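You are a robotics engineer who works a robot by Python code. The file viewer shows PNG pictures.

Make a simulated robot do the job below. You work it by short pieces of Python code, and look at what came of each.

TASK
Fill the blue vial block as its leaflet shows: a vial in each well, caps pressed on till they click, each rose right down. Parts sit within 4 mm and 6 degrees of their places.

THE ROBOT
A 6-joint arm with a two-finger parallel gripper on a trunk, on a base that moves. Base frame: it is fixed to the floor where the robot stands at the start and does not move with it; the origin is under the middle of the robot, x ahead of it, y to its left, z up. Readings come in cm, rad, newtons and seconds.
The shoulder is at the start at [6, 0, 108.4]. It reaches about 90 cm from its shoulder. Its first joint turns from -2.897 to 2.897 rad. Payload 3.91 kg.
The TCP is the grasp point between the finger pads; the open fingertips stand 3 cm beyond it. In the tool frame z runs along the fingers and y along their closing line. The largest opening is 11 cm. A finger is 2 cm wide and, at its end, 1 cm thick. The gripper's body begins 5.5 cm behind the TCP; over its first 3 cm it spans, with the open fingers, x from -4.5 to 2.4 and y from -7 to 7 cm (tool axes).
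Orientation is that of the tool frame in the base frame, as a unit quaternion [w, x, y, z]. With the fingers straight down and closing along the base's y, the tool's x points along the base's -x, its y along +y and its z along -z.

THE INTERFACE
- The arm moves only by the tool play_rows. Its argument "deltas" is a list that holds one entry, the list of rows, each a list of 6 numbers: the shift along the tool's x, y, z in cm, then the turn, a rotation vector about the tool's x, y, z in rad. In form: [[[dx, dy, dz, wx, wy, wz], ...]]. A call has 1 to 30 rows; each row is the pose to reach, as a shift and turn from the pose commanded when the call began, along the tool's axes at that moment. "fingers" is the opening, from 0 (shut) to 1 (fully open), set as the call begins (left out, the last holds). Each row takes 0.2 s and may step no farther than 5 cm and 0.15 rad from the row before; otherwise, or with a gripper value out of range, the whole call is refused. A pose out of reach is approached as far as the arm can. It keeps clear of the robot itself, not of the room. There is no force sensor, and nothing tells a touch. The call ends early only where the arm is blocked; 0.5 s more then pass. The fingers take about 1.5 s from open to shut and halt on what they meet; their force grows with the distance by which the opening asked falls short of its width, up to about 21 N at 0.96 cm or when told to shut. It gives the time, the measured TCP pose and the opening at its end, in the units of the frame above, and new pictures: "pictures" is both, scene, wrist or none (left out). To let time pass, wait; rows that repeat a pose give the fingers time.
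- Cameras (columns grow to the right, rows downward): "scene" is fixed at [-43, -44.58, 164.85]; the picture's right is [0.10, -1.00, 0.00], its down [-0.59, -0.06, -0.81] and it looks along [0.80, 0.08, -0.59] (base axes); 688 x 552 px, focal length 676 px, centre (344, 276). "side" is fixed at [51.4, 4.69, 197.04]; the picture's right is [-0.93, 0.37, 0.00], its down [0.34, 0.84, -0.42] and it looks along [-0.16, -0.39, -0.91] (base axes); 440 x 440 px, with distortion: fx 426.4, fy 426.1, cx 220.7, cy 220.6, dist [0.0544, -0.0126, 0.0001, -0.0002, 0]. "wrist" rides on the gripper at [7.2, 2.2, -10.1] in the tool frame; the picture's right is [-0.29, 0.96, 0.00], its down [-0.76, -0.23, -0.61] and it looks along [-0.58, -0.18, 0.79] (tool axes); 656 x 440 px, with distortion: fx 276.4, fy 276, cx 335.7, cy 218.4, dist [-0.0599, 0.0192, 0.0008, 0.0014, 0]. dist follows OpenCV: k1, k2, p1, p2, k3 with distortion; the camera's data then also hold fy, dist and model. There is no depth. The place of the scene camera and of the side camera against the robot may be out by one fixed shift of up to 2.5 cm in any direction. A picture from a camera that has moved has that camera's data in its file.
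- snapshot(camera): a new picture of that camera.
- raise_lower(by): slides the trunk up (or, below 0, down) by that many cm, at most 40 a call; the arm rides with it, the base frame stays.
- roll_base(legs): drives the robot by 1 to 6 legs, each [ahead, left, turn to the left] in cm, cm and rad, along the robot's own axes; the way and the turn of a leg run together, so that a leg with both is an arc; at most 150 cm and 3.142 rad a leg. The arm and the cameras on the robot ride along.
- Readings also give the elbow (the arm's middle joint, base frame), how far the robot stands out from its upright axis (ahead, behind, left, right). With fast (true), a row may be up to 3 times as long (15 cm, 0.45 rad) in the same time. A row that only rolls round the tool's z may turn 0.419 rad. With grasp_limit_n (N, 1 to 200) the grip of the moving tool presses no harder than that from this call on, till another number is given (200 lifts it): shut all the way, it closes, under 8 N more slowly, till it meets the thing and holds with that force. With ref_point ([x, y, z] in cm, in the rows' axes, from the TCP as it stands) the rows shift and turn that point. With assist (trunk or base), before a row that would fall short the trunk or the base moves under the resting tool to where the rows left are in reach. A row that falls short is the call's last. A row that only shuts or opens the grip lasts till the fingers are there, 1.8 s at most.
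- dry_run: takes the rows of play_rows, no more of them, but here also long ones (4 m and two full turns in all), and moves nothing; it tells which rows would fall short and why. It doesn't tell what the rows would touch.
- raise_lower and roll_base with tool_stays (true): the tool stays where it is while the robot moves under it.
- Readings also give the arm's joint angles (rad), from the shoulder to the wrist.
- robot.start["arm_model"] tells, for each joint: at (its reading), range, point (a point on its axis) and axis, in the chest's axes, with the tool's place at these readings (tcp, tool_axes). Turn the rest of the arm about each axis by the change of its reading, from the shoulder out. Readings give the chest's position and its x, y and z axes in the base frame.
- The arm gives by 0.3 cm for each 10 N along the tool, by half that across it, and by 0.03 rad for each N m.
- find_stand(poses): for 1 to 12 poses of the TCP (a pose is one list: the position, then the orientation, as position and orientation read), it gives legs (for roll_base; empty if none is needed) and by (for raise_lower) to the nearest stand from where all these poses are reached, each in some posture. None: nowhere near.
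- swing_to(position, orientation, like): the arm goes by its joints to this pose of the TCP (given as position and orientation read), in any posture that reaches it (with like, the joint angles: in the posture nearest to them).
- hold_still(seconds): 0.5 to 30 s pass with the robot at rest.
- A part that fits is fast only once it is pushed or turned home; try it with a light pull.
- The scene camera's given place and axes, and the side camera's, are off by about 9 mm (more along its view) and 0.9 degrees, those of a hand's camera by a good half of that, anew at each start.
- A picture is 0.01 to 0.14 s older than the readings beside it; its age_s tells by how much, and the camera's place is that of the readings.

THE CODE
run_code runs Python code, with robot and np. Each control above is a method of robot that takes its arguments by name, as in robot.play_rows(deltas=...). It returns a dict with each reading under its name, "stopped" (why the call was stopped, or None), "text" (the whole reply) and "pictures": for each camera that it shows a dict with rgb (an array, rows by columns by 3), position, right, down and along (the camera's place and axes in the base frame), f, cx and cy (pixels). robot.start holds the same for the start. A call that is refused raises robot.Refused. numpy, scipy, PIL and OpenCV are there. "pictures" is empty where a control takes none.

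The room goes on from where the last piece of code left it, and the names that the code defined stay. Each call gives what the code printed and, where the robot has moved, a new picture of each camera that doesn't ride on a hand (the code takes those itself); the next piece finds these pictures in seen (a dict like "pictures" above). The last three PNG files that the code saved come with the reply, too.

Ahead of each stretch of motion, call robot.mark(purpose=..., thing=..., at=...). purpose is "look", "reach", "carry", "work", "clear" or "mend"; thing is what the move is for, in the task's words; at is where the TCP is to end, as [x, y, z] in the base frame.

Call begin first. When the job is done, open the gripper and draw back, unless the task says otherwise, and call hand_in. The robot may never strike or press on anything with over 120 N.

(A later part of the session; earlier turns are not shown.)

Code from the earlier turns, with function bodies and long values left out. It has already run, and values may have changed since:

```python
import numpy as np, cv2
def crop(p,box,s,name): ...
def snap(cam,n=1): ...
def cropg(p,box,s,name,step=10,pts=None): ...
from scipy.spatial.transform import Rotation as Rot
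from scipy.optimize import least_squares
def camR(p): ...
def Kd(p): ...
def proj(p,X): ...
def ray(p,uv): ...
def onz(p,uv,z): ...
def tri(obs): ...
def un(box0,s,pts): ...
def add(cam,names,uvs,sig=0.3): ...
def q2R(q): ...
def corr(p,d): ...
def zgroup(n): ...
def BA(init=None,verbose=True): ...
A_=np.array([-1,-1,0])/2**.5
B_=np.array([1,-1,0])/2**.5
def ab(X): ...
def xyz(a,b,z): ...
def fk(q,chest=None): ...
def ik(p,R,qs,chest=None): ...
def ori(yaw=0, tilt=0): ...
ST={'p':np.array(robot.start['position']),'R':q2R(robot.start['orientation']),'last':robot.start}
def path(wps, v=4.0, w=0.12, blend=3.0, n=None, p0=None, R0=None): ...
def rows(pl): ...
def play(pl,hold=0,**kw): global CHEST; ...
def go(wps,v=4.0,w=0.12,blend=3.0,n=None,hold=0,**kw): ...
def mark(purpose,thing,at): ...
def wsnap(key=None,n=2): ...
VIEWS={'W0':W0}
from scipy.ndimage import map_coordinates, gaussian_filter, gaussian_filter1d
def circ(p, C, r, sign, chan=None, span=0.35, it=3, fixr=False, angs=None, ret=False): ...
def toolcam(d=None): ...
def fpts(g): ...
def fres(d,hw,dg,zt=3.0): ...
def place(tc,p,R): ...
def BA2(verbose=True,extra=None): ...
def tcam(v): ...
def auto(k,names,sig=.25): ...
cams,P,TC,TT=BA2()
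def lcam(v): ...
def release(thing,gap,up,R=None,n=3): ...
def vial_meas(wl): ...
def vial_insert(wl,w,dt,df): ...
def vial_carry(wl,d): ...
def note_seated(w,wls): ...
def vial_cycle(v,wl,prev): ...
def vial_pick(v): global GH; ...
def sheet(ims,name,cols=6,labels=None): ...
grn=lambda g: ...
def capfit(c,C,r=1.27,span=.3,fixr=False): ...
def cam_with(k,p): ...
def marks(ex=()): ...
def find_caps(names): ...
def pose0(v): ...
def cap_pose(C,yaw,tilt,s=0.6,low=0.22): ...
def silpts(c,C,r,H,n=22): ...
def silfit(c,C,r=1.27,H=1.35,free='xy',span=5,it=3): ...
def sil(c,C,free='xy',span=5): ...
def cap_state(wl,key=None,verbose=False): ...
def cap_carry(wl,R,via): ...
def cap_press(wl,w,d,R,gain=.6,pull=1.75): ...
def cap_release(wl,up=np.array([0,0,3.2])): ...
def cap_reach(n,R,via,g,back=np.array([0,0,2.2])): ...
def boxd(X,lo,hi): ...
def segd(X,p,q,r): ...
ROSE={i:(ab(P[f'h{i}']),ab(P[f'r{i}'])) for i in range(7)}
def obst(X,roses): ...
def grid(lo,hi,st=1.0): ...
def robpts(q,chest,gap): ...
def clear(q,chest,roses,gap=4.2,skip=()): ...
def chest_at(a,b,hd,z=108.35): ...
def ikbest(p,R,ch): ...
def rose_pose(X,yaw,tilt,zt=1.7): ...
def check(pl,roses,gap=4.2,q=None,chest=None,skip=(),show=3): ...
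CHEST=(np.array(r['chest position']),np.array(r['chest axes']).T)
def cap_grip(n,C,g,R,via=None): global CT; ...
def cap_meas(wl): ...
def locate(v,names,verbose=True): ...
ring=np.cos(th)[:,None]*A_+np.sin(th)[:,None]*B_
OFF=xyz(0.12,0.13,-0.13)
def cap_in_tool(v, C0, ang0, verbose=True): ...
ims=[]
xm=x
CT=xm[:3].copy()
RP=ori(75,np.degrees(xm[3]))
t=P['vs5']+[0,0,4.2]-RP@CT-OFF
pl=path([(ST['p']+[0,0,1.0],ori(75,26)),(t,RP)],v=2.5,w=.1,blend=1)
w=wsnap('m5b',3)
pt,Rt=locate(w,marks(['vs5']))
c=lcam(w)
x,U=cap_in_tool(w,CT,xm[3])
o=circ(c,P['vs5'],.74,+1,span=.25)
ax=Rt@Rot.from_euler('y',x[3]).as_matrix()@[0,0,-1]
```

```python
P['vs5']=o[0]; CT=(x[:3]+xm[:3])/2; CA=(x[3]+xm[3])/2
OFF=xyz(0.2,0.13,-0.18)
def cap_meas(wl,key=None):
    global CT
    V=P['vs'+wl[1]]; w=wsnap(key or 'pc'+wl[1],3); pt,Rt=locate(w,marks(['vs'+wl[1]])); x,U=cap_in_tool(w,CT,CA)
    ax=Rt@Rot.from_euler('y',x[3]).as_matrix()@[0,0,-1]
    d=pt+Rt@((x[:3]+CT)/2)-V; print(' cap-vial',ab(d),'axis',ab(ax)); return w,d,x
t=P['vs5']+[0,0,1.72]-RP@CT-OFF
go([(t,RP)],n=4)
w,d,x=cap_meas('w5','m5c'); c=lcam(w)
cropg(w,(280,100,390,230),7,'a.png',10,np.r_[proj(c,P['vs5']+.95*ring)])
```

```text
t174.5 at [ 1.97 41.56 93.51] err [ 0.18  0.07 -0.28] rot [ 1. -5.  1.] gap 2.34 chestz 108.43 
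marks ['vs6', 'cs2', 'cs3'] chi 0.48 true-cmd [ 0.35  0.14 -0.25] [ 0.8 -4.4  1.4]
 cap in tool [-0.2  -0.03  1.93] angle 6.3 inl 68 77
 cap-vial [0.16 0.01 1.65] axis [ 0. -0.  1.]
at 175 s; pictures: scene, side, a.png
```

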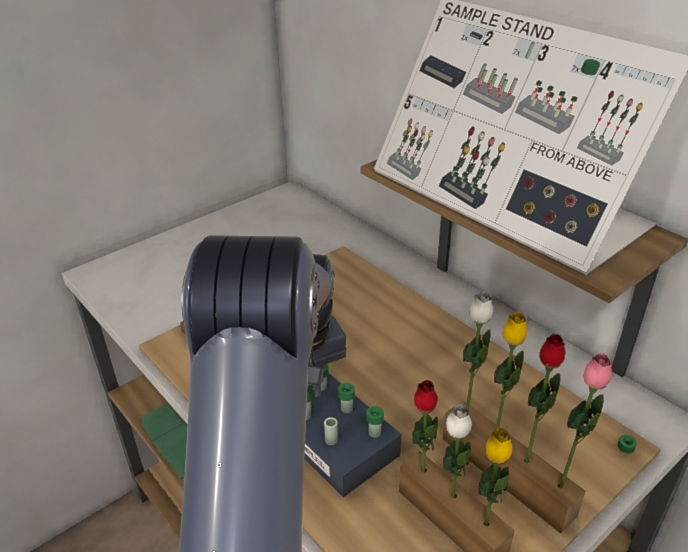

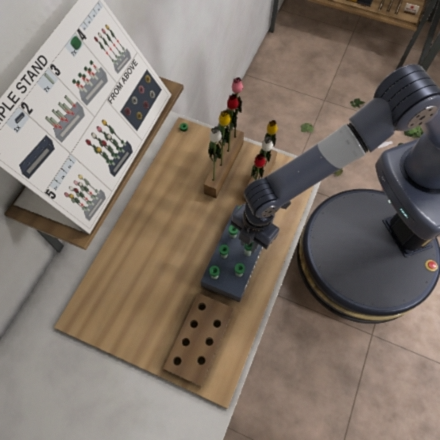

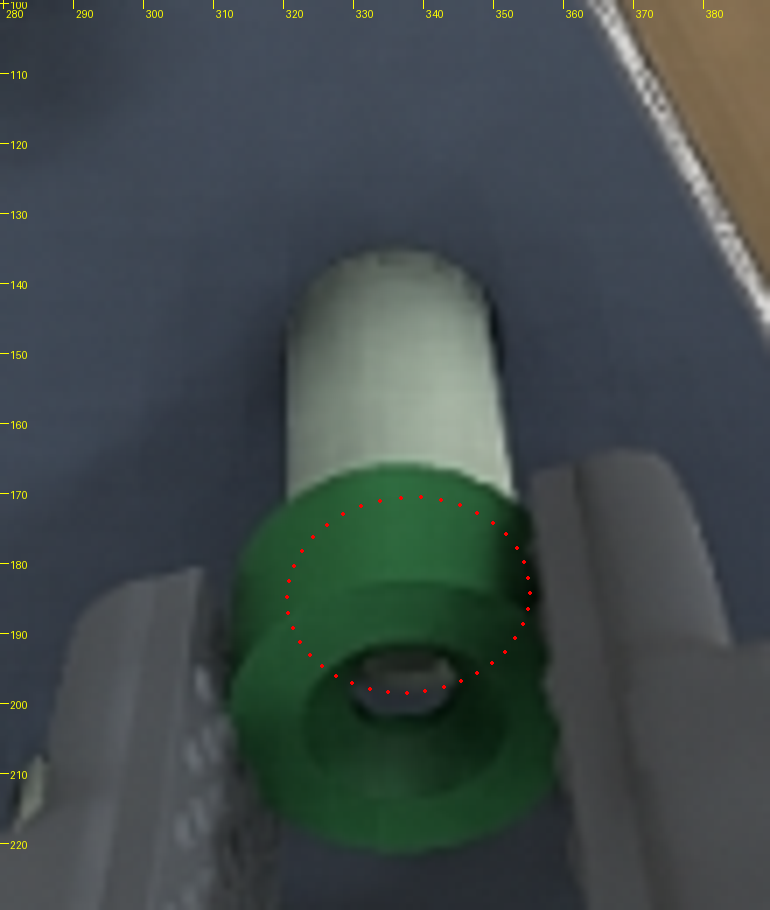

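```python
OFF=xyz(0.3,0.13,-0.22)
def cap_state(wl):
    w=wsnap(None,2); pt,Rt=locate(w,marks(['vs'+wl[1]]),verbose=False); x,U=cap_in_tool(w,CT,CA)
    print('  cap-vial',ab(pt+Rt@x[:3]-P['vs'+wl[1]]),'give',ab(pt-ST['p']-OFF)); w['x']=x
    return w
def cap_press(wl,w,d,R,gain=.6,pull=1.85):
    e=w['T'][0]-w['cp']-OFF; cor=-(d-gain*e); cor[2]=0; print(' corr',ab(cor)); assert np.linalg.norm(cor)<.3
    h=d[2]-e[2]; p=ST['p']+cor; at=lambda x:(p-[0,0,h-x],R)
    play([at(1.6),at(1.4),at(1.15),at(0.85)]); w0=cap_state(wl)
    ims=[cropg(w,(280,120,400,240),3,None,10),cropg(w0,(280,120,400,240),3,None,10)]
    if (w0['T'][0]-ST['p']-OFF)[2]>.25 or abs(w0['x'][3]-CA)>.06: sheet(ims,'a.png'); raise RuntimeError('cap does not go on level')
    mark('work','cap',at(.45)[0]); play([at(.45),at(.1),at(-.2),at(-.35)]); w1=cap_state(wl)
    go([at(pull)],n=3); w2=cap_state(wl)
    return at,ims+[cropg(x,(280,120,400,240),3,None,10) for x in (w1,w2)]
at,ims=cap_press('w5',w,d,RP); sheet(ims,'a.png',4)
```

```text
corr [-0.13 -0.01  0.  ]
t175.7 at [ 1.86 41.56 92.82] err [ 0.2   0.07 -0.14] rot [ 1. -5.  1.] gap 2.34 chestz 108.43 
 cap in tool [-0.19 -0.03  1.93] angle 6.4 inl 67 76
  cap-vial [-0.04 -0.02  0.86] give [-0.03 -0.02  0.  ]
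t176.8 at [ 1.74 41.63 92.25] err [0.08 0.15 0.49] rot [ 7. -2.  3.] gap 2.34 chestz 108.35 
 cap in tool [-0.18 -0.02  1.91] angle 6.4 inl 69 78
  cap-vial [-0.03  0.03  0.43] give [-0.02  0.03  0.75]
t177.7 at [ 1.86 41.53 93.72] err [ 0.2   0.05 -0.24] rot [ 1. -5.  3.] gap 2.34 chestz 108.29 
 cap in tool [-0.2  -0.03  1.94] angle 6.3 inl 67 77
  cap-vial [-0.03 -0.06  1.79] give [-0.01 -0.06 -0.05]
at 178 s; pictures: scene, side, a.png
```

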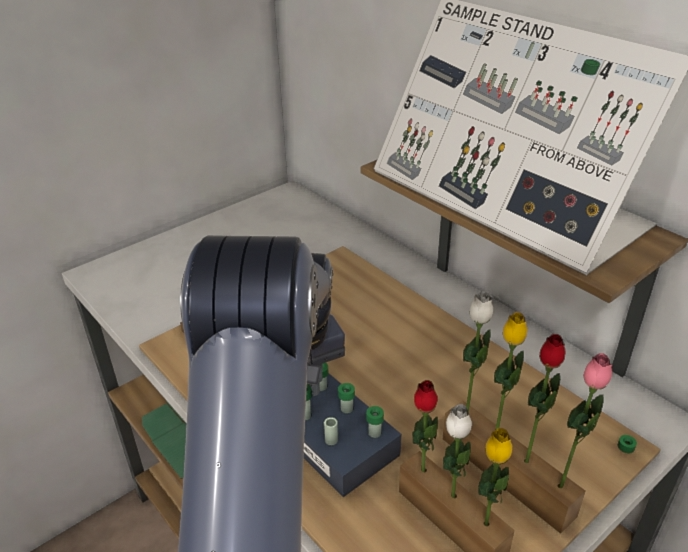

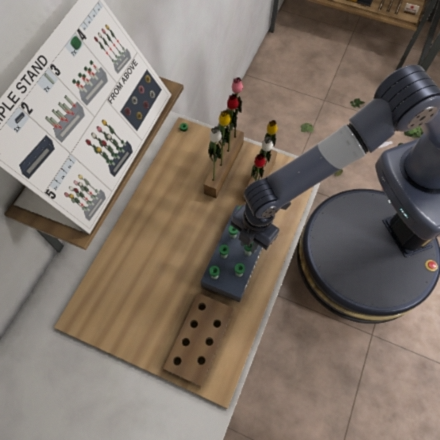

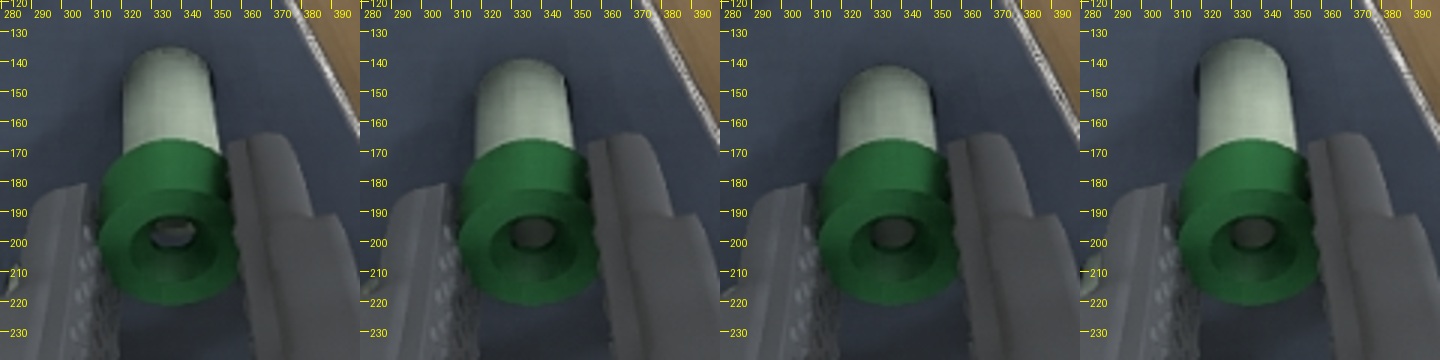

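```python
go([at(0.28)],n=3); cap_release('w5',np.array([0,0,3.3]))
for y,tl in [(45,33),(52,35)]:
    g,R7=cap_pose(P['c7'],y,tl,s=.5); h7=-R7[:,0]*[1,1,0]/np.cos(np.radians(tl))
    via=[(xyz(14,33,97),ori(75,10)),(xyz(45,35,98),ori(65,16)),(xyz(47,62,95),ori(y+5,28)),(g-3*h7+[0,0,5],R7)]
    q,cl,e=check(path(via+[(g-.7*h7+[0,0,2.3],R7),(g,R7)],v=4.2,blend=3.5),ROSE,4.2,skip=[('fing','table')],show=5)
    for yp in (0,10,60):
        RP=ori(yp,tl); t=P['vs6']+[0,0,2]-RP@[0,0,2.0]
        via=[(g-1*h7+[0,0,3],R7),(xyz(47,68,93),ori((y+yp)/2,tl)),(xyz(48,56,96),ori(yp,tl)),(xyz(46,36,97),ori(yp,tl)),(xyz(16,34.5,97),RP),(t+[0,0,2.5],RP),(t,RP),(t-[0,0,1.6],RP)]
        print('place yaw',yp); check(path(via,v=4.2,blend=3.5,p0=g,R0=R7),ROSE,2.4,q=q,skip=[('fing','table')],show=5)
```

```text
t178.5 at [ 1.92 41.55 92.28] err [ 0.26  0.07 -0.11] rot [-0. -7.  1.] gap 2.34 chestz 108.3 
t180.4 at [ 1.85 41.39 95.45] err [ 0.18 -0.1  -0.24] rot [-0. -7.  1.] gap 4.24 chestz 108.29 
marks ['vs6', 'cs0', 'cs2', 'cs3'] chi 0.53 true-cmd [ 0.21  0.04 -0.29] [ 1.3 -5.6  2. ]
 cap on w5 [-0.07 -0.03  4.34] (0.15352970912963526, 54)
 rows 25 ik err 0.00 max dq [0.14 0.11 0.   0.16 0.04 0.08 0.14] q end [ 0.78  1.43  0.    0.5   0.54  0.85 -1.09] min|q6| 0.65
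 closest [(1.9, ('body', 'rose3'), 19), (2.5, ('fore', 'rose3'), 24), (3.7, ('body', 'rose5'), 7), (4.0, ('body', 'rose6'), 8), (4.0, ('fing', 'caps'), 0)]
place yaw 0
 rows 25 ik err 0.00 max dq [0.18 0.11 0.   0.18 1.14 0.1  1.23] q end [-0.16  0.8   0.    1.59  2.22 -0.58 -1.46] min|q6| 0.03
 closest [(0.4, ('fing', 'caps'), 24), (2.7, ('fore', 'rose3'), 0), (3.1, ('body', 'rose3'), 6), (4.3, ('fing', 'block'), 24), (5.6, ('wrist', 'rose3'), 1)]
place yaw 10
 rows 24 ik err 0.00 max dq [0.19 0.11 0.   0.18 0.75 0.11 0.9 ] q end [-0.13  0.77  0.    1.65  2.16 -0.45 -1.57] min|q6| 0.05
 closest [(0.4, ('fing', 'caps'), 23), (2.7, ('fore', 'rose3'), 0), (3.4, ('body', 'rose3'), 5), (4.3, ('fing', 'block'), 23), (4.9, ('body', 'rose4'), 21)]
place yaw 60
 rows 24 ik err 0.00 max dq [0.15 0.09 0.   0.15 0.15 0.08 0.18] q end [ 0.11  0.75  0.    1.71  0.99  0.25 -1.3 ] min|q6| 0.25
 closest [(0.5, ('fing', 'caps'), 23), (1.8, ('body', 'rose4'), 22), (2.7, ('fore', 'rose3'), 0), (3.8, ('body', 'rose5'), 17), (4.0, ('wrist', 'rose4'), 23)]
 rows 25 ik err 0.00 max dq [0.14 0.11 0.   0.16 0.04 0.08 0.14] q end [ 0.8   1.47  0.    0.43  0.61  0.94 -1.24] min|q6| 0.65
 closest [(2.4, ('body', 'rose3'), 19), (3.7, ('body', 'rose5'), 7), (3.8, ('fore', 'rose3'), 24), (4.0, ('body', 'rose6'), 8), (4.0, ('fing', 'caps'), 0)]
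place yaw 0
 rows 26 ik err 1.67 max dq [0.27 0.11 0.   0.19 1.45 0.25 1.68] q end [-0.17  0.8   0.    1.61  2.13 -0.58 -1.37] min|q6| 0.02
 closest [(0.4, ('fing', 'caps'), 25), (3.1, ('body', 'rose3'), 7), (4.1, ('fore', 'rose3'), 0), (4.3, ('fing', 'block'), 25), (6.0, ('body', 'holdT'), 1)]
place yaw 10
 rows 24 ik err 0.79 max dq [0.22 0.12 0.   0.2  1.63 0.21 1.81] q end [-0.14  0.78  0.    1.67  2.04 -0.45 -1.45] min|q6| 0.06
 closest [(0.4, ('fing', 'caps'), 23), (3.4, ('body', 'rose3'), 5), (4.1, ('fore', 'rose3'), 0), (4.3, ('fing', 'block'), 23), (5.1, ('body', 'rose4'), 21)]
place yaw 60
 rows 24 ik err 0.00 max dq [0.15 0.1  0.   0.16 0.15 0.08 0.19] q end [ 0.12  0.75  0.    1.74  1.21  0.24 -1.53] min|q6| 0.24
 closest [(0.5, ('fing', 'caps'), 23), (1.8, ('body', 'rose4'), 22), (4.0, ('body', 'rose5'), 17), (4.0, ('wrist', 'rose4'), 23), (4.1, ('fore', 'rose3'), 0)]
at 180 s; pictures: scene, side
```

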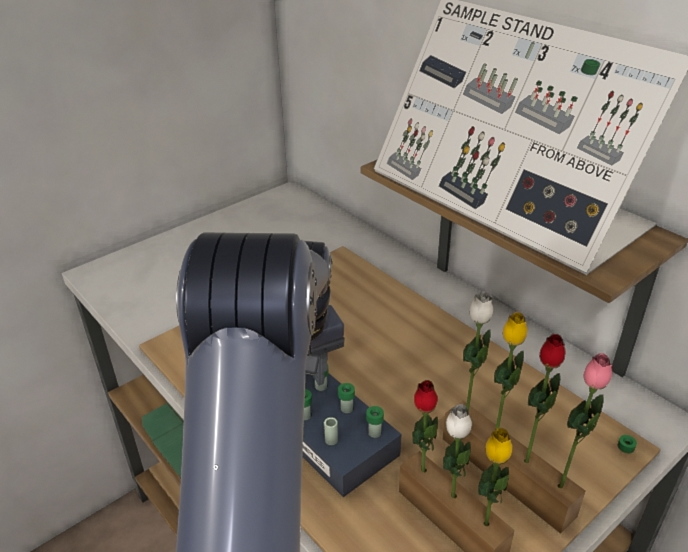

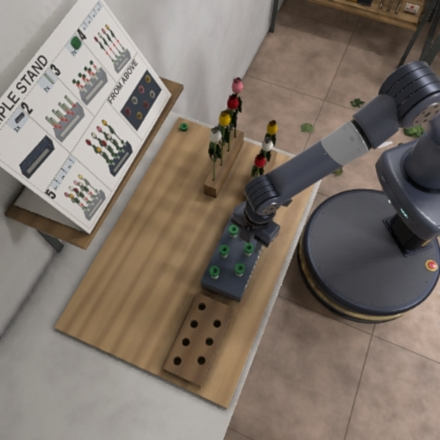

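```python
OFF=xyz(0.2,0.13,-0.12)
g,R7=cap_pose(P['c7'],46,33,s=.45); h7=-R7[:,0]*[1,1,0]/np.cos(np.radians(33))
via=[(xyz(14,33,97),ori(75,10)),(xyz(45.5,35,98),ori(65,16)),(xyz(47.5,62,95),ori(52,28)),(g-3*h7+[0,0,5],R7)]
mark('reach','cap',g); g=g-OFF
pl=path(via+[(g-.7*h7+[0,0,2.3],R7)],v=4.2,blend=3.5); t=robot.dry_run(deltas=[rows(pl)])['text']; print(t); assert 'every row' in t
play(pl)
w=wsnap('ac7'); pt,Rt=locate(w,[],False); c=lcam(w); o=sil(c,P['c7'],span=9); print(' cap-map',ab(o[0]-P['c7']),o[2:4])
x,U=cap_in_tool(w,Rt.T@(o[0]-pt),np.radians(33)); print(ab(pt+Rt@x[:3]-P['c7']))
cropg(w,(0,0,656,440),1.5,'b.png',40,U)
```

```text
every row is in reach
t186.4 at [37.05 76.3  86.79] err [0.07 0.25 0.01] rot [-5. -0.  6.] gap 4.24 chestz 108.31 
 cap-map [0.   0.13 0.  ] (0.18659277018025297, 54)
 cap in tool [ 0.84 -0.18  4.4 ] angle 32.7 inl 89 89
[0.05 0.07 0.06]
at 186 s; pictures: scene, side, b.png
```

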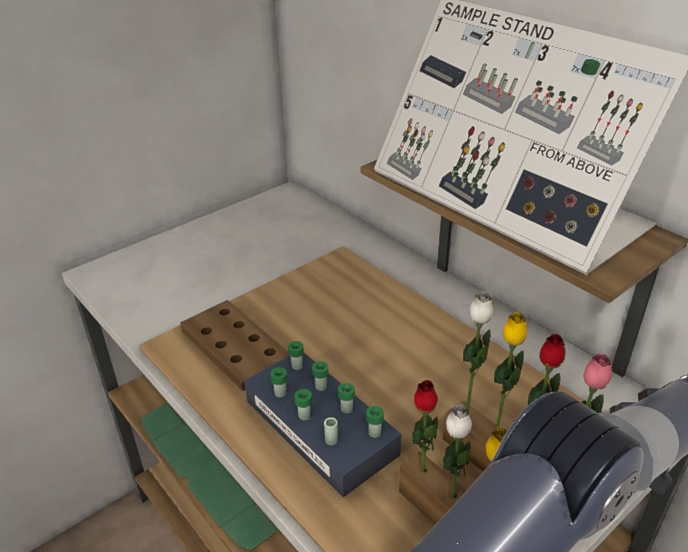

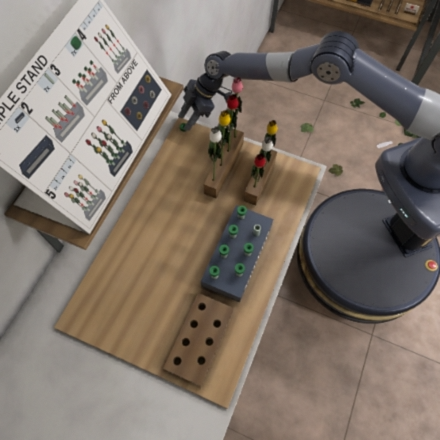

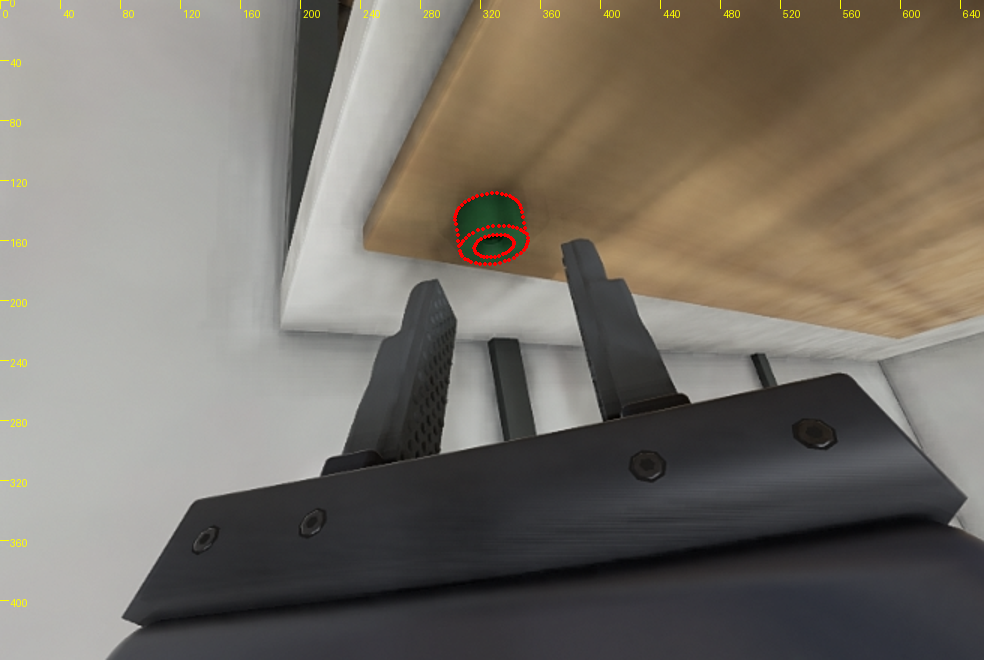

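```python
g2=g-.13*R7[:,1]-[0,0,.03]
go([(g2,R7)],n=3)
w=wsnap('gc7'); pt,Rt=locate(w,[],False); o=sil(lcam(w),P['c7'],span=8); x0_,U=cap_in_tool(w,Rt.T@(o[0]-pt),np.radians(33))
assert abs(x0_[1])<.3 and abs(x0_[0])<.6 and 1.7<x0_[2]<2.4
r=play([(ST['p'],ST['R'])],fingers=0,grasp_limit_n=200); assert 2.15<r['finger_gap']<2.7
w=wsnap('hc7',3); x,U=cap_in_tool(w,x0_[:3]*[1,0,1],np.radians(33)); CT=x[:3]; CA=x[3]; cropg(w,(280,130,400,250),4,'a.png',10,U)
assert abs(np.degrees(CA)-33)<2.5
OFF=xyz(0.25,0.13,-0.2)
RP=ori(62,np.degrees(CA)); V=P['vs6']; t=V+[0,0,2.0]-RP@CT-OFF
via=[(ST['p']-1*h7+[0,0,3],R7),(xyz(47,68,93),ori(54,33)),(xyz(48,56,96),RP),(xyz(46,35,97),RP),(xyz(14,33.5,97),RP),(t+xyz(0,-1,2.2),RP),(t+[0,0,1.2],RP),(t,RP)]
pl=path(via,v=4.2,blend=3); q,cl,e=check(pl,ROSE,2.4,skip=[('fing','table')],show=5); assert cl>1.2 and e<.01
mark('carry','cap',V+[0,0,.45]-RP@CT); play(pl)
w,d,x=cap_meas('w6'); c=lcam(w)
cropg(w,(0,0,656,440),2,'b.png',40,proj(c,[P[n] for n in marks()]))
cropg(w,(280,100,390,230),7,'c.png',10,np.r_[proj(c,P['vs6']+.95*ring)])
```

```text
t187.4 at [36.83 76.81 84.24] err [ 0.26  0.17 -0.21] rot [-5. -0.  6.] gap 4.24 chestz 108.32 
 cap in tool [-0.03  0.04  2.01] angle 32.5 inl 89 89
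t188.2 at [36.66 76.83 84.34] err [ 0.09  0.2  -0.11] rot [-6. -3.  4.] gap 2.41 chestz 108.31 
 cap in tool [-0.01 -0.02  1.98] angle 32.7 inl 77 84
 rows 24 ik err 0.00 max dq [0.16 0.09 0.   0.15 0.13 0.08 0.19] q end [ 0.11  0.71  0.    1.7   0.85  0.3  -1.18] min|q6| 0.27
 closest [(1.8, ('body', 'rose4'), 23), (1.9, ('fing', 'caps'), 23), (2.7, ('fore', 'rose3'), 0), (4.3, ('wrist', 'rose4'), 23), (4.6, ('body', 'rose3'), 1)]
t194.1 at [ 8.93 40.96 93.59] err [ 0.22 -0.01 -0.26] rot [ 0. -5. -1.] gap 2.39 chestz 108.44 
marks ['cs4'] chi 0.21 true-cmd [ 0.28  0.08 -0.36] [-0.6 -5.3  0.3]
 cap in tool [-0.03 -0.03  2.  ] angle 32.9 inl 70 82
 cap-vial [ 0.03 -0.04  1.83] axis [-0.01  0.    1.  ]
at 194 s; pictures: scene, side, a.png, b.png, c.png
```

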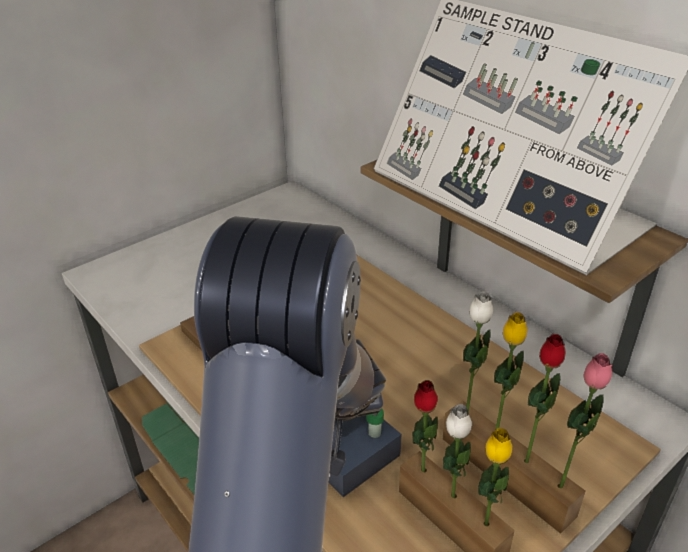

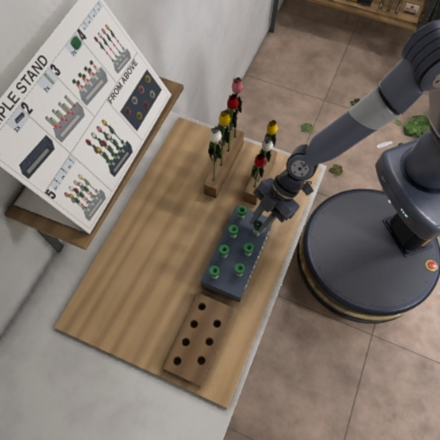

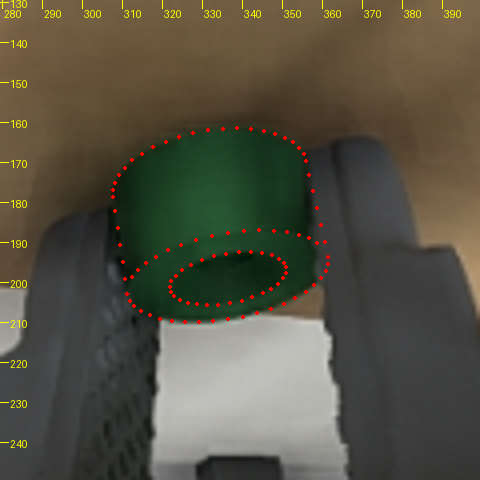

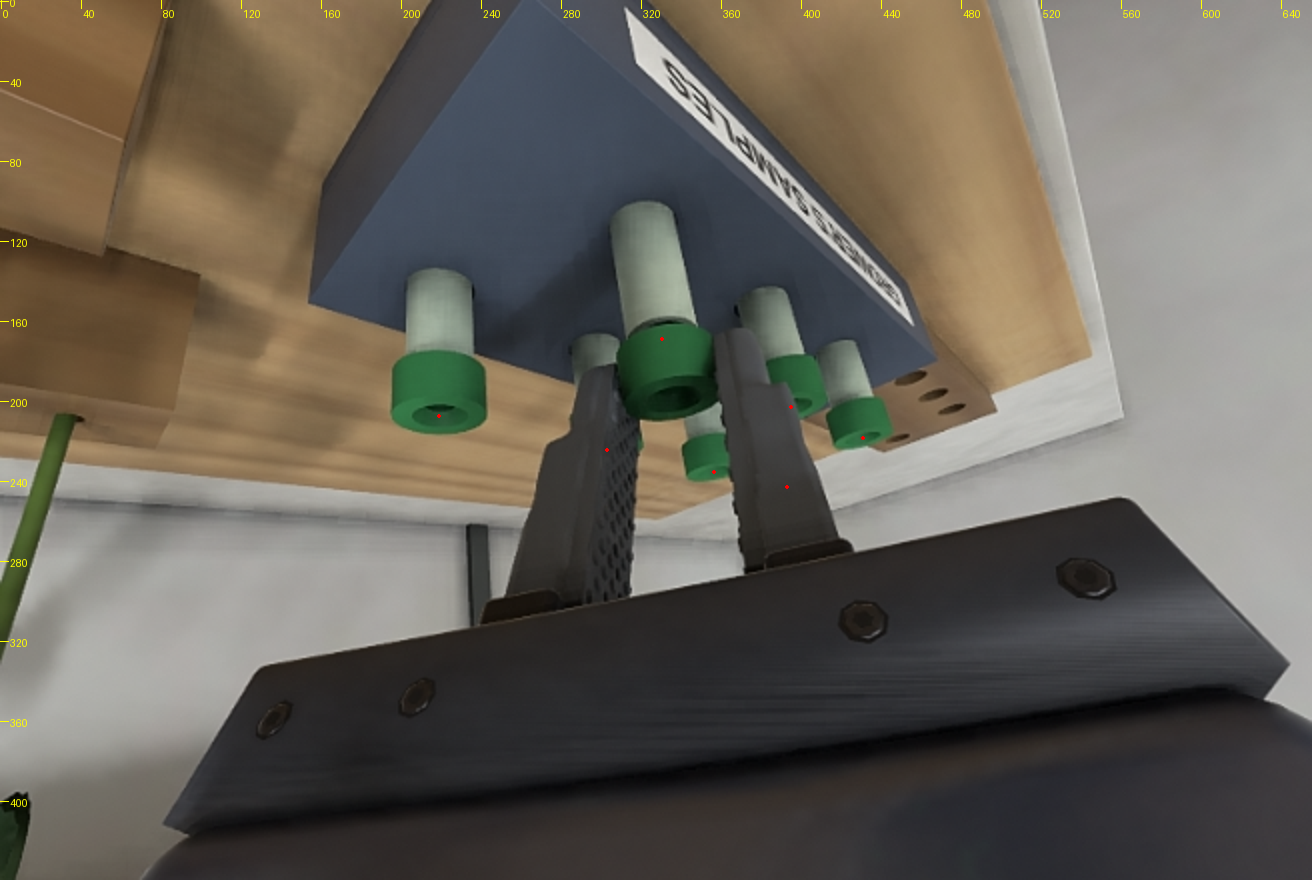

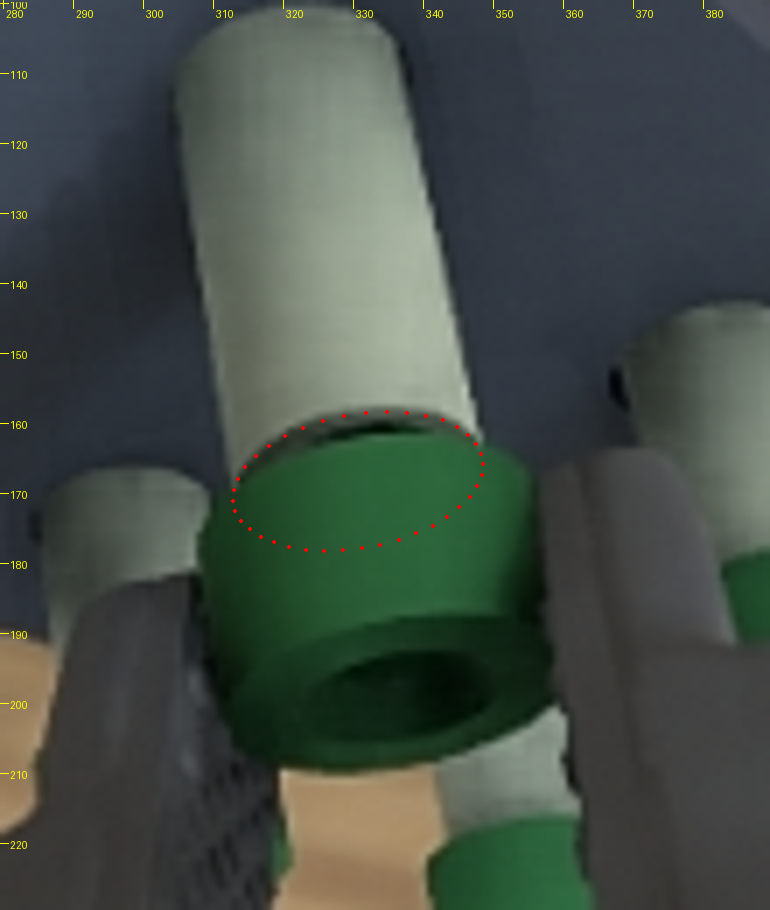

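```python
c=lcam(w)
for n in marks():
    if n[0]=='c':
        o=sil(c,P[n],span=4); print(n,ab(o[0]-P[n]),o[2:4],(proj(c,o[0])-proj(c,P[n]))[0])
pt,Rt=w['T']
x3,U3=cap_in_tool(w,Rt.T@(P['cs3']-pt),np.radians(33)); print('cs3 3D',ab(pt+Rt@x3[:3]-P['cs3']))
v=c['position']-P['vs6']; a0=np.arctan2(v@B_,v@A_); an=a0+np.radians(np.linspace(-55,55,30))
for dz in (-.1,0,.1):
    o=circ(c,P['vs6']+[0,0,dz],.95,+1,span=.2,fixr=True,angs=an); o2=circ(c,P['w6']+[0,0,dz],1.0,-1,span=.25,fixr=True,angs=an)
    print(dz,'rim',ab(o[0]-P['vs6']),o[2:],'well',ab(o2[0]-P['w6']),o2[2:])
cropg(w,(170,110,270,230),7,'a.png',10,U3)
```

```text
cs0 [ 1.3  -0.88  0.  ] (0.3797068219932271, 26) [ 0.91 -3.99]
cs1 [-0.08  0.01  0.  ] (0.1352758693378904, 36) [0.45 0.14]
cs2 [-0.1   0.03  0.  ] (0.3661657341008468, 20) [0.68 0.35]
cs3 [-0.04  0.02  0.  ] (0.14860303258104424, 54) [0.6  0.28]
cs4 [-0.08  0.03  0.  ] (0.12906947933616594, 54) [0.07 0.26]
cs5 [-0.06  0.02  0.  ] (0.2177095721933861, 29) [0.16 0.32]
 cap in tool [ 0.7  -6.68  3.12] angle 32.4 inl 90 90
cs3 3D [-0.02 -0.03  0.03]
-0.1 rim [-0.09  0.04 -0.1 ] (0.015124835846287285, 30) well [-0.09  0.05 -0.1 ] (0.010698032067889572, 27)
0 rim [ 0.03 -0.05  0.  ] (0.015846715334960754, 30) well [-0.01 -0.01  0.  ] (0.009964609328843476, 27)
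0.1 rim [ 0.15 -0.14  0.1 ] (0.01545408324487992, 30) well [ 0.07 -0.07  0.1 ] (0.009597431400172355, 27)
at 194 s; pictures: a.png
```

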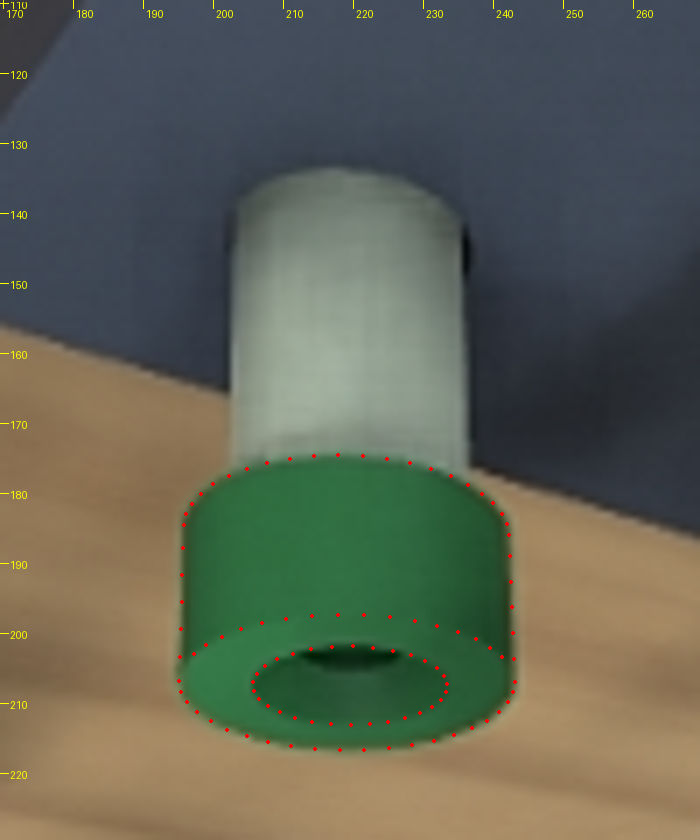

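```python
OFF=xyz(0.27,0.1,-0.3)
at,ims=cap_press('w6',w,xyz(.02,-.01,1.81),RP,gain=.3,pull=2.0); sheet(ims,'a.png',4)
```

```text
corr [-0.02  0.01  0.  ]
t195.4 at [ 8.89 41.09 92.66] err [ 0.2   0.11 -0.17] rot [ 0. -5. -1.] gap 2.39 chestz 108.44 
 cap in tool [-0.02 -0.03  1.99] angle 32.8 inl 65 77
  cap-vial [-0.01 -0.06  0.9 ] give [-0.01 -0.05  0.03]
t196.5 at [ 8.91 41.03 92.08] err [0.22 0.05 0.45] rot [8. 5. 1.] gap 2.4 chestz 108.36 
 cap in tool [-0.06 -0.02  1.93] angle 33.8 inl 72 77
  cap-vial [-0.04  0.11  0.47] give [-0.02  0.12  0.71]
t197.5 at [ 8.85 41.01 93.97] err [ 0.15  0.02 -0.01] rot [-0. -4.  2.] gap 2.37 chestz 108.34 
 cap in tool [-0.1  -0.02  1.95] angle 33.1 inl 72 81
  cap-vial [-0.01  0.03  2.28] give [0.03 0.03 0.18]
at 198 s; pictures: scene, side, a.png
```

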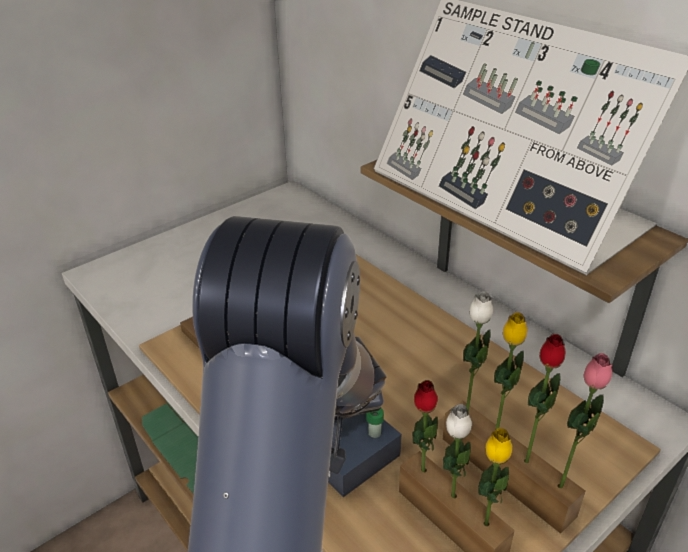

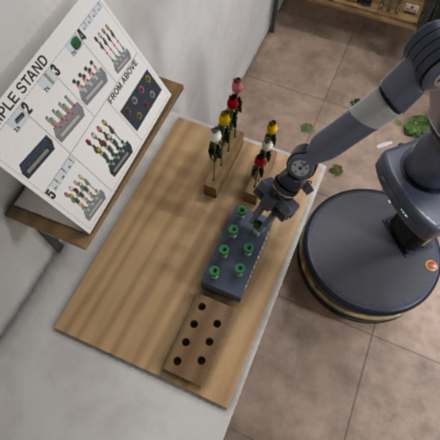

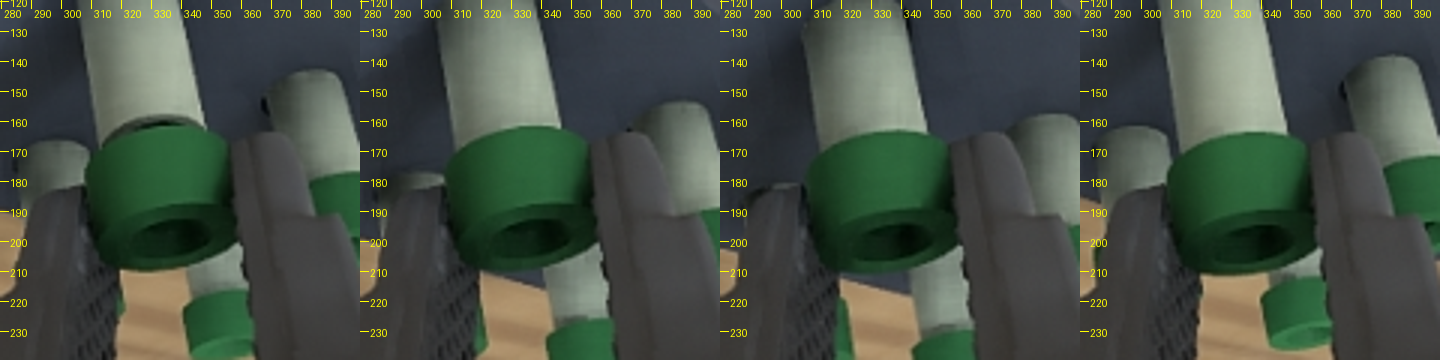

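```python
go([at(0.15)],n=3); cap_state('w6'); w=cap_release('w6',np.array([0,0,3.4]))
def stemobs(c,X0,X1,n=14,span=None,rad=.3):
    # centre points of a stem near the segment X0..X1 in this picture
    g=c['rgb'].astype(float); ch=np.minimum(g[...,1]-g[...,0]+4,(g[...,1]-g[...,2])*.6)
    X=X0+np.linspace(0,1,n)[:,None]*(X1-X0); dep=(X-c['position'])@c['along']
    if dep.min()<3: return []
    U=proj(c,X); T=np.gradient(U,axis=0); N=np.c_[T[:,1],-T[:,0]]; N/=np.linalg.norm(N,axis=1)[:,None]; out=[]
    nn=np.cross(X1-X0,X.mean(0)-c['position']); nn/=np.linalg.norm(nn); Wd=np.abs(((proj(c,X+nn*rad)-U)*N).sum(1))
    H,Wi=ch.shape
    for u,nv,wd in zip(U,N,Wd):
        sp=wd*(2.2 if span is None else 1+span/rad)+2.5; t=np.arange(-sp,sp,.2); Q=u+t[:,None]*nv
        if Q.min()<1 or Q[:,0].max()>Wi-2 or Q[:,1].max()>H-2: continue
        I=map_coordinates(ch,[Q[:,1],Q[:,0]],order=1); G=gaussian_filter1d(I,2.5,order=1,mode='nearest')
        i,j=G.argmax(),G.argmin()
        if not(1<i<j<len(t)-2) or I[i:j].mean()<5 or min(G[i],-G[j])<.5: continue
        cen=lambda k,s:(lambda wv:(wv*t).sum()/wv.sum())(np.clip(s*G-.5*s*G[k],0,None)*(np.abs(np.arange(len(t))-k)<9))
        a,b=cen(i,1),cen(j,-1)
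        if abs((b-a)-2*wd)>max(1.3,.55*wd): continue
        out.append((u+nv*(a+b)/2,(b-a)/2/wd*rad))
    return out
def stemfit(views,X0,X1,prior=(.4,.4),verbose=True):
    # views: list of (cam, obs, sigma_cm); fit xy of both ends
    def ends(x): return X0+np.r_[x[:2],0],X1+np.r_[x[2:],0]
    RS=[(c['position'],ray(c,[o[0] for o in ob]),sg*np.sqrt(len(ob)/2.5)) for c,ob,sg in views if len(ob)>=4]
    def f(x):
        a,b=ends(x); d=(b-a)/np.linalg.norm(b-a); r=[]
        for p,V,sg in RS:
            n=np.cross(V,d); n/=np.linalg.norm(n,axis=1)[:,None]; r.append(n@(a-p)/sg)
        return np.r_[np.concatenate(r),x[:2]/prior[0],x[2:]/prior[1]]
    s=least_squares(f,np.zeros(4),loss='soft_l1',f_scale=.5); return ends(s.x)+(len(RS),)
STEM={}
for i in range(7):
    h=P[f'h{i}']; r_=P[f'r{i}']; u=(r_-h)/(r_-h)[2]; X0=h+u*.5; X1=h+u*(7.5 if i<4 else 3.8); vs=[]
    for k,v in VIEWS.items():
        if 'T' in v:
            c=lcam(v); ob=stemobs(c,X0,X1)
            if len(ob)>=5: vs.append((c,ob,.06+.002*np.linalg.norm(c['position']-h)))
    a,b,n=stemfit(vs,X0,X1); STEM[i]=(a,b)
    print(i,n,'foot',ab(a),'was',ab(X0),'lean',ab((b-a)/(b-a)[2])*100,'was',ab(u)*100,'r %.3f'%np.median([o[1] for c,ob,s in vs for o in ob]))
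cropg(VIEWS['pc2'],(0,170,260,440),4,'a.png',20)
```

```text
t198.4 at [ 8.85 41.18 92.01] err [ 0.16  0.2  -0.12] rot [ 2. -5.  3.] gap 2.37 chestz 108.35 
 cap in tool [-0.1  -0.03  1.94] angle 33.1 inl 70 80
  cap-vial [-0.02  0.06  0.45] give [0.01 0.05 0.2 ]
t200.0 at [ 8.84 40.97 95.35] err [ 0.15 -0.01 -0.18] rot [ 2. -5.  3.] gap 4.16 chestz 108.34 
marks ['cs1', 'cs3'] chi 0.15 true-cmd [ 0.27  0.03 -0.22] [ 2.2 -5.   2.4]
 cap on w6 [ 0.06 -0.02  4.34] (0.1184928449081607, 54)
0 19 foot [18.75 59.32 87.6 ] was [18.51 59.48 87.6 ] lean [  1.24  -2.26 100.  ] was [  2.79  -2.28 100.  ] r 0.245
1 13 foot [24.32 59.28 87.6 ] was [24.29 59.46 87.6 ] lean [  1.4   -2.53 100.  ] was [  1.84  -2.66 100.  ] r 0.241
2 14 foot [29.88 59.22 87.6 ] was [29.77 59.45 87.6 ] lean [  1.75  -1.79 100.  ] was [  2.61  -2.61 100.  ] r 0.241
3 16 foot [35.45 59.39 87.6 ] was [35.38 59.47 87.6 ] lean [  2.65   2.7  100.  ] was [  2.52   1.9  100.  ] r 0.241
4 30 foot [21.3  47.33 87.6 ] was [21.34 47.42 87.6 ] lean [ -0.24  -0.95 100.  ] was [ -2.45  -2.64 100.  ] r 0.242
5 23 foot [26.93 47.33 87.6 ] was [26.94 47.41 87.6 ] lean [ -3.1   -3.27 100.  ] was [ -2.45  -2.35 100.  ] r 0.245
6 14 foot [32.37 47.46 87.6 ] was [32.58 47.44 87.6 ] lean [ -2.     1.25 100.  ] was [ -2.37   2.06 100.  ] r 0.243
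at 200 s; pictures: scene, side, a.png
```

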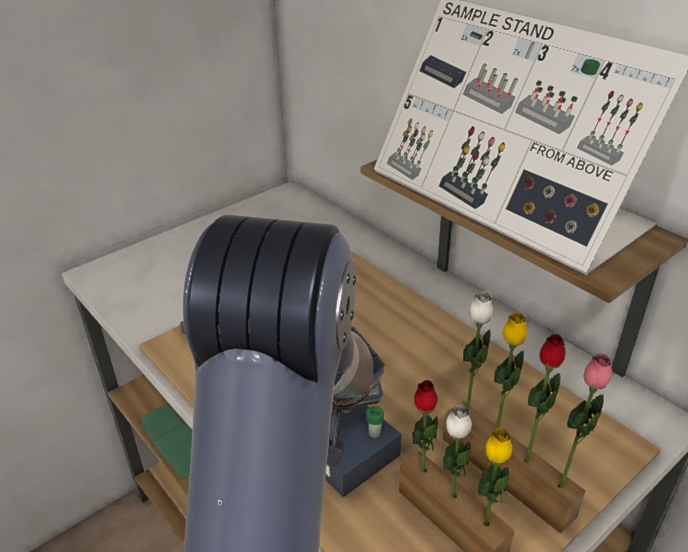

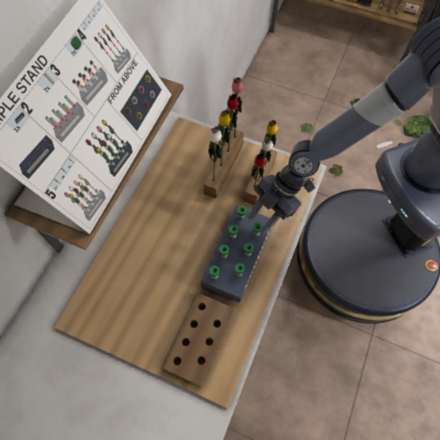

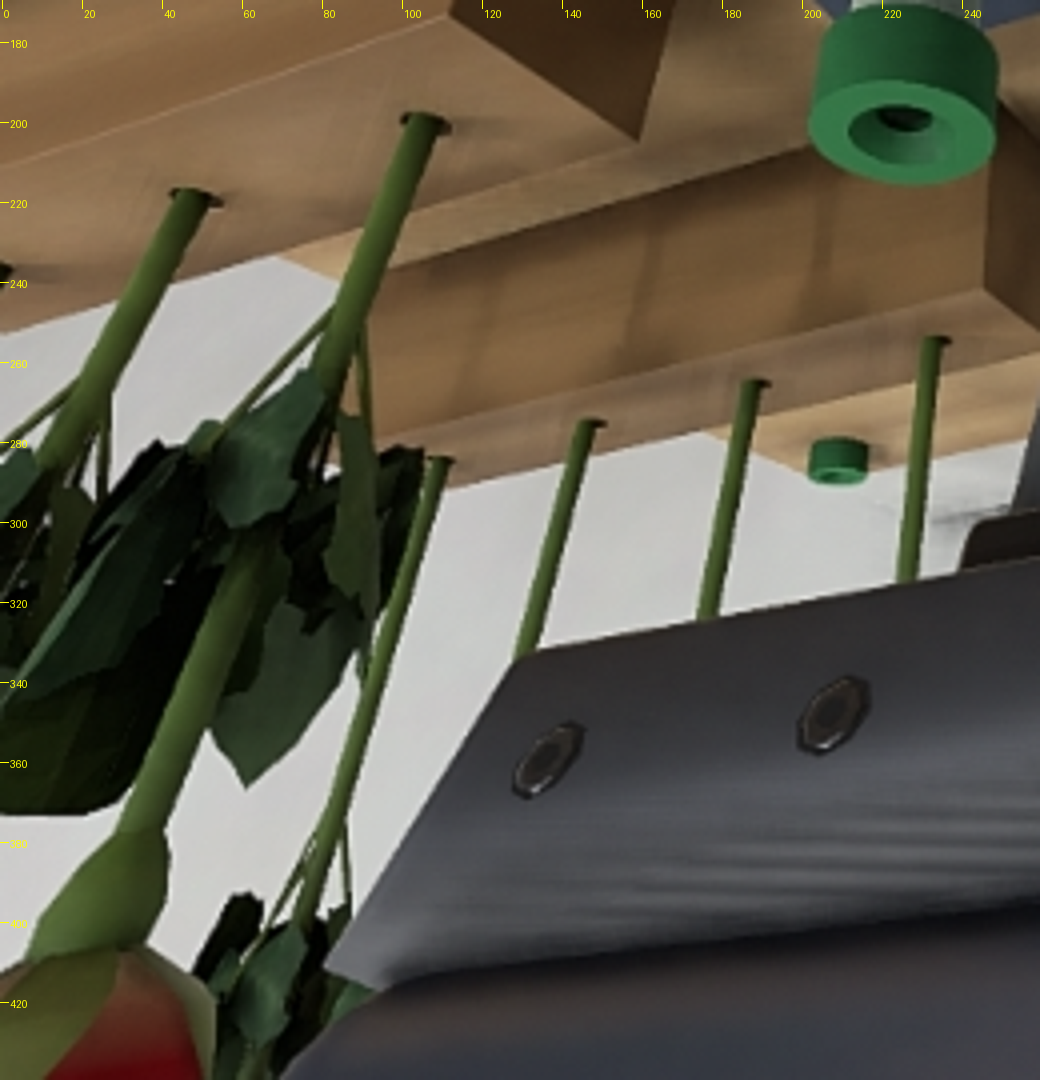

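```python
def online(c,uv,a,b):
    v=ray(c,uv)[0]; d=(b-a)/np.linalg.norm(b-a); s=np.linalg.lstsq(np.c_[d,-v],c['position']-a,rcond=None)[0]; return a+s[0]*d
c=lcam(VIEWS['pc2'])
print('short: stalks from',online(c,(87,247),*STEM[4])[2],'leaves from',online(c,(81,266),*STEM[4])[2],'hole',online(c,(106,200),*STEM[4])[2])
print('tall: stalks from',online(c,(83,375),*STEM[3])[2],'hole',online(c,(233,254.5),*STEM[0])[2])
OFF=xyz(0.2,0.1,-0.18)
def jcheck(qa,qb,roses,gap=3):
    o=[];zs=[]
    for s in np.linspace(0,1,16):
        q=qa+s*(qb-qa); o.append(clear(q,CHEST,roses,gap)[0]); zs.append(ab(fk(q)[0]))
    print(' swing closest',min(o)); print(np.array(zs)[::3].round(0).tolist())
pA=xyz(12,33,100); RA=ori(58,36); qA,cl,e=check(path([(pA,RA)]),ROSE)
for pb,y in [(xyz(44,42,99),55),(xyz(40,36,100),45),(xyz(45,48,99),65)]:
    qB,e=ik(pb,ori(y,65),[.8,.8,0,2,-1,-1,.2]); print(qB,e); jcheck(qA,qB,ROSE)
    g,R=rose_pose(np.r_[STEM[3][0][:2],93],90,65)
    check(path([(xyz(44,57,96),ori(86,65)),(g-4*R[:,2],R),(g,R)],p0=pb,R0=ori(y,65)),{k:v for k,v in ROSE.items() if k!=3},3,q=qB)
```

```text
short: stalks from 90.95349490825907 leaves from 92.252810122572 hole 87.18596473428171
tall: stalks from 96.57057209151709 hole 87.14111611688874
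 rows 4 ik err 0.00 max dq [0.03 0.1  0.   0.11 0.05 0.05 0.03] q end [ 0.03  0.4   0.    1.99  0.84  0.21 -1.05] min|q6| 0.21
 closest [(2.6, ('body', 'rose4'), 0), (4.3, ('fing', 'caps'), 0), (5.8, ('wrist', 'rose4'), 0)]
[ 1.26  0.65  0.    2.03 -1.67 -1.13  0.51] 7.915139191891157e-11
 swing closest (-2.1, 'fing', 'rose5')
[[12.0, 33.0, 100.0], [22.0, 44.0, 100.0], [31.0, 50.0, 101.0], [37.0, 52.0, 102.0], [41.0, 49.0, 101.0], [44.0, 42.0, 99.0]]
 rows 9 ik err 0.00 max dq [0.05 0.09 0.   0.19 0.09 0.09 0.07] q end [ 0.97  1.18  0.    1.03 -2.04 -1.46  0.91] min|q6| 1.14
 closest [(5.1, ('fing', 'holdT'), 8), (5.6, ('fing', 'rose2'), 8), (7.2, ('body', 'rose6'), 8)]
[ 1.19  0.5   0.    2.35 -1.35 -1.05  0.32] 3.1458252826140865e-11
 swing closest (-1.8, 'fing', 'rose6')
[[12.0, 33.0, 100.0], [23.0, 41.0, 99.0], [32.0, 45.0, 99.0], [37.0, 45.0, 100.0], [40.0, 42.0, 100.0], [40.0, 36.0, 100.0]]
 rows 10 ik err 0.00 max dq [0.06 0.1  0.   0.21 0.13 0.1  0.1 ] q end [ 0.97  1.18  0.    1.03 -2.04 -1.46  0.91] min|q6| 1.06
 closest [(5.1, ('fing', 'holdT'), 9), (5.6, ('fing', 'rose2'), 9), (6.0, ('fing', 'rose6'), 3)]
[ 1.21  0.78  0.    1.72 -1.85 -1.23  0.69] 1.9717965053104507e-14
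 swing closest (-2.1, 'fing', 'rose4')
[[12.0, 33.0, 100.0], [21.0, 46.0, 101.0], [28.0, 55.0, 103.0], [34.0, 58.0, 105.0], [39.0, 56.0, 103.0], [45.0, 48.0, 99.0]]
 rows 7 ik err 0.00 max dq [0.06 0.1  0.   0.18 0.07 0.08 0.06] q end [ 0.97  1.18  0.    1.03 -2.04 -1.46  0.91] min|q6| 1.25
 closest [(5.1, ('fing', 'holdT'), 6), (5.6, ('fing', 'rose2'), 6), (7.2, ('body', 'rose6'), 6)]
at 200 s; pictures: none, as the robot has not moved
```

```python
pA=xyz(11,32,101); RA=ori(58,38); qA,cl,e=check(path([(pA,RA)]),ROSE)
for pb,y in [(xyz(24,33,102),40),(xyz(32,33,102),40),(xyz(28,31,102),55),(xyz(20,33,102),45)]:
    qB,e=ik(pb,ori(y,65),[.5,.5,0,2.3,-.3,-1,.1]); print(qB,e); jcheck(qA,qB,ROSE)
    check(path([(xyz(43,39,100),ori(60,65)),(xyz(44,57,96),ori(86,65)),(g-4*R[:,2],R),(g,R)],p0=pb,R0=ori(y,65)),{k:v for k,v in ROSE.items() if k!=3},3,q=qB)
```

```text
rows 5 ik err 0.00 max dq [0.04 0.08 0.   0.09 0.06 0.04 0.03] q end [-0.01  0.38  0.    2.    0.89  0.18 -1.06] min|q6| 0.18
 closest [(2.6, ('body', 'rose4'), 0), (4.1, ('fing', 'caps'), 0), (5.6, ('wrist', 'rose4'), 0)]
[ 0.28  0.36  0.    2.46 -0.26 -0.82  0.09] 3.3627798586371604e-14
 swing closest (5.6, 'fing', 'rose4')
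[[11.0, 32.0, 101.0], [16.0, 35.0, 99.0], [20.0, 36.0, 99.0], [23.0, 37.0, 100.0], [24.0, 36.0, 101.0], [24.0, 33.0, 102.0]]
 rows 14 ik err 0.00 max dq [0.24 0.1  0.   0.2  0.35 0.08 0.09] q end [ 0.97  1.18  0.    1.03 -2.04 -1.46  0.91] min|q6| 0.85
 closest [(5.1, ('fing', 'holdT'), 13), (5.6, ('fing', 'rose2'), 13), (6.8, ('fing', 'rose6'), 3)]
[ 0.75  0.33  0.    2.52 -0.8  -0.92  0.23] 1.6074451842226905e-14
 swing closest (2.5, 'fing', 'rose5')
[[11.0, 32.0, 101.0], [20.0, 37.0, 100.0], [26.0, 40.0, 100.0], [31.0, 40.0, 101.0], [32.0, 37.0, 101.0], [32.0, 33.0, 102.0]]
 rows 12 ik err 0.00 max dq [0.19 0.1  0.   0.2  0.32 0.08 0.08] q end [ 0.97  1.18  0.    1.03 -2.04 -1.46  0.91] min|q6| 0.95
 closest [(5.1, ('fing', 'holdT'), 11), (5.6, ('fing', 'rose2'), 11), (7.2, ('body', 'rose6'), 11)]
[ 0.71  0.35  0.    2.47 -1.05 -0.96  0.3 ] 1.7161297252015273e-14
 swing closest (1.8, 'fing', 'rose5')
[[11.0, 32.0, 101.0], [19.0, 37.0, 100.0], [25.0, 40.0, 100.0], [28.0, 40.0, 101.0], [29.0, 37.0, 102.0], [28.0, 31.0, 102.0]]
 rows 13 ik err 0.00 max dq [0.16 0.1  0.   0.2  0.19 0.08 0.08] q end [ 0.97  1.18  0.    1.03 -2.04 -1.46  0.91] min|q6| 0.98
 closest [(5.1, ('fing', 'holdT'), 12), (5.6, ('fing', 'rose2'), 12), (7.2, ('body', 'rose6'), 12)]
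[ 0.19  0.39  0.    2.39 -0.26 -0.78  0.1 ] 5.174713245932486e-11
 swing closest (5.5, 'fing', 'rose4')
[[11.0, 32.0, 101.0], [15.0, 35.0, 100.0], [18.0, 36.0, 99.0], [20.0, 36.0, 100.0], [20.0, 35.0, 101.0], [20.0, 33.0, 102.0]]
 rows 15 ik err 0.00 max dq [0.22 0.1  0.   0.2  0.29 0.08 0.08] q end [ 0.97  1.18  0.    1.03 -2.04 -1.46  0.91] min|q6| 0.81
 closest [(5.1, ('fing', 'holdT'), 14), (5.6, ('fing', 'rose2'), 14), (6.3, ('fing', 'rose6'), 3)]
at 200 s; pictures: none, as the robot has not moved
```

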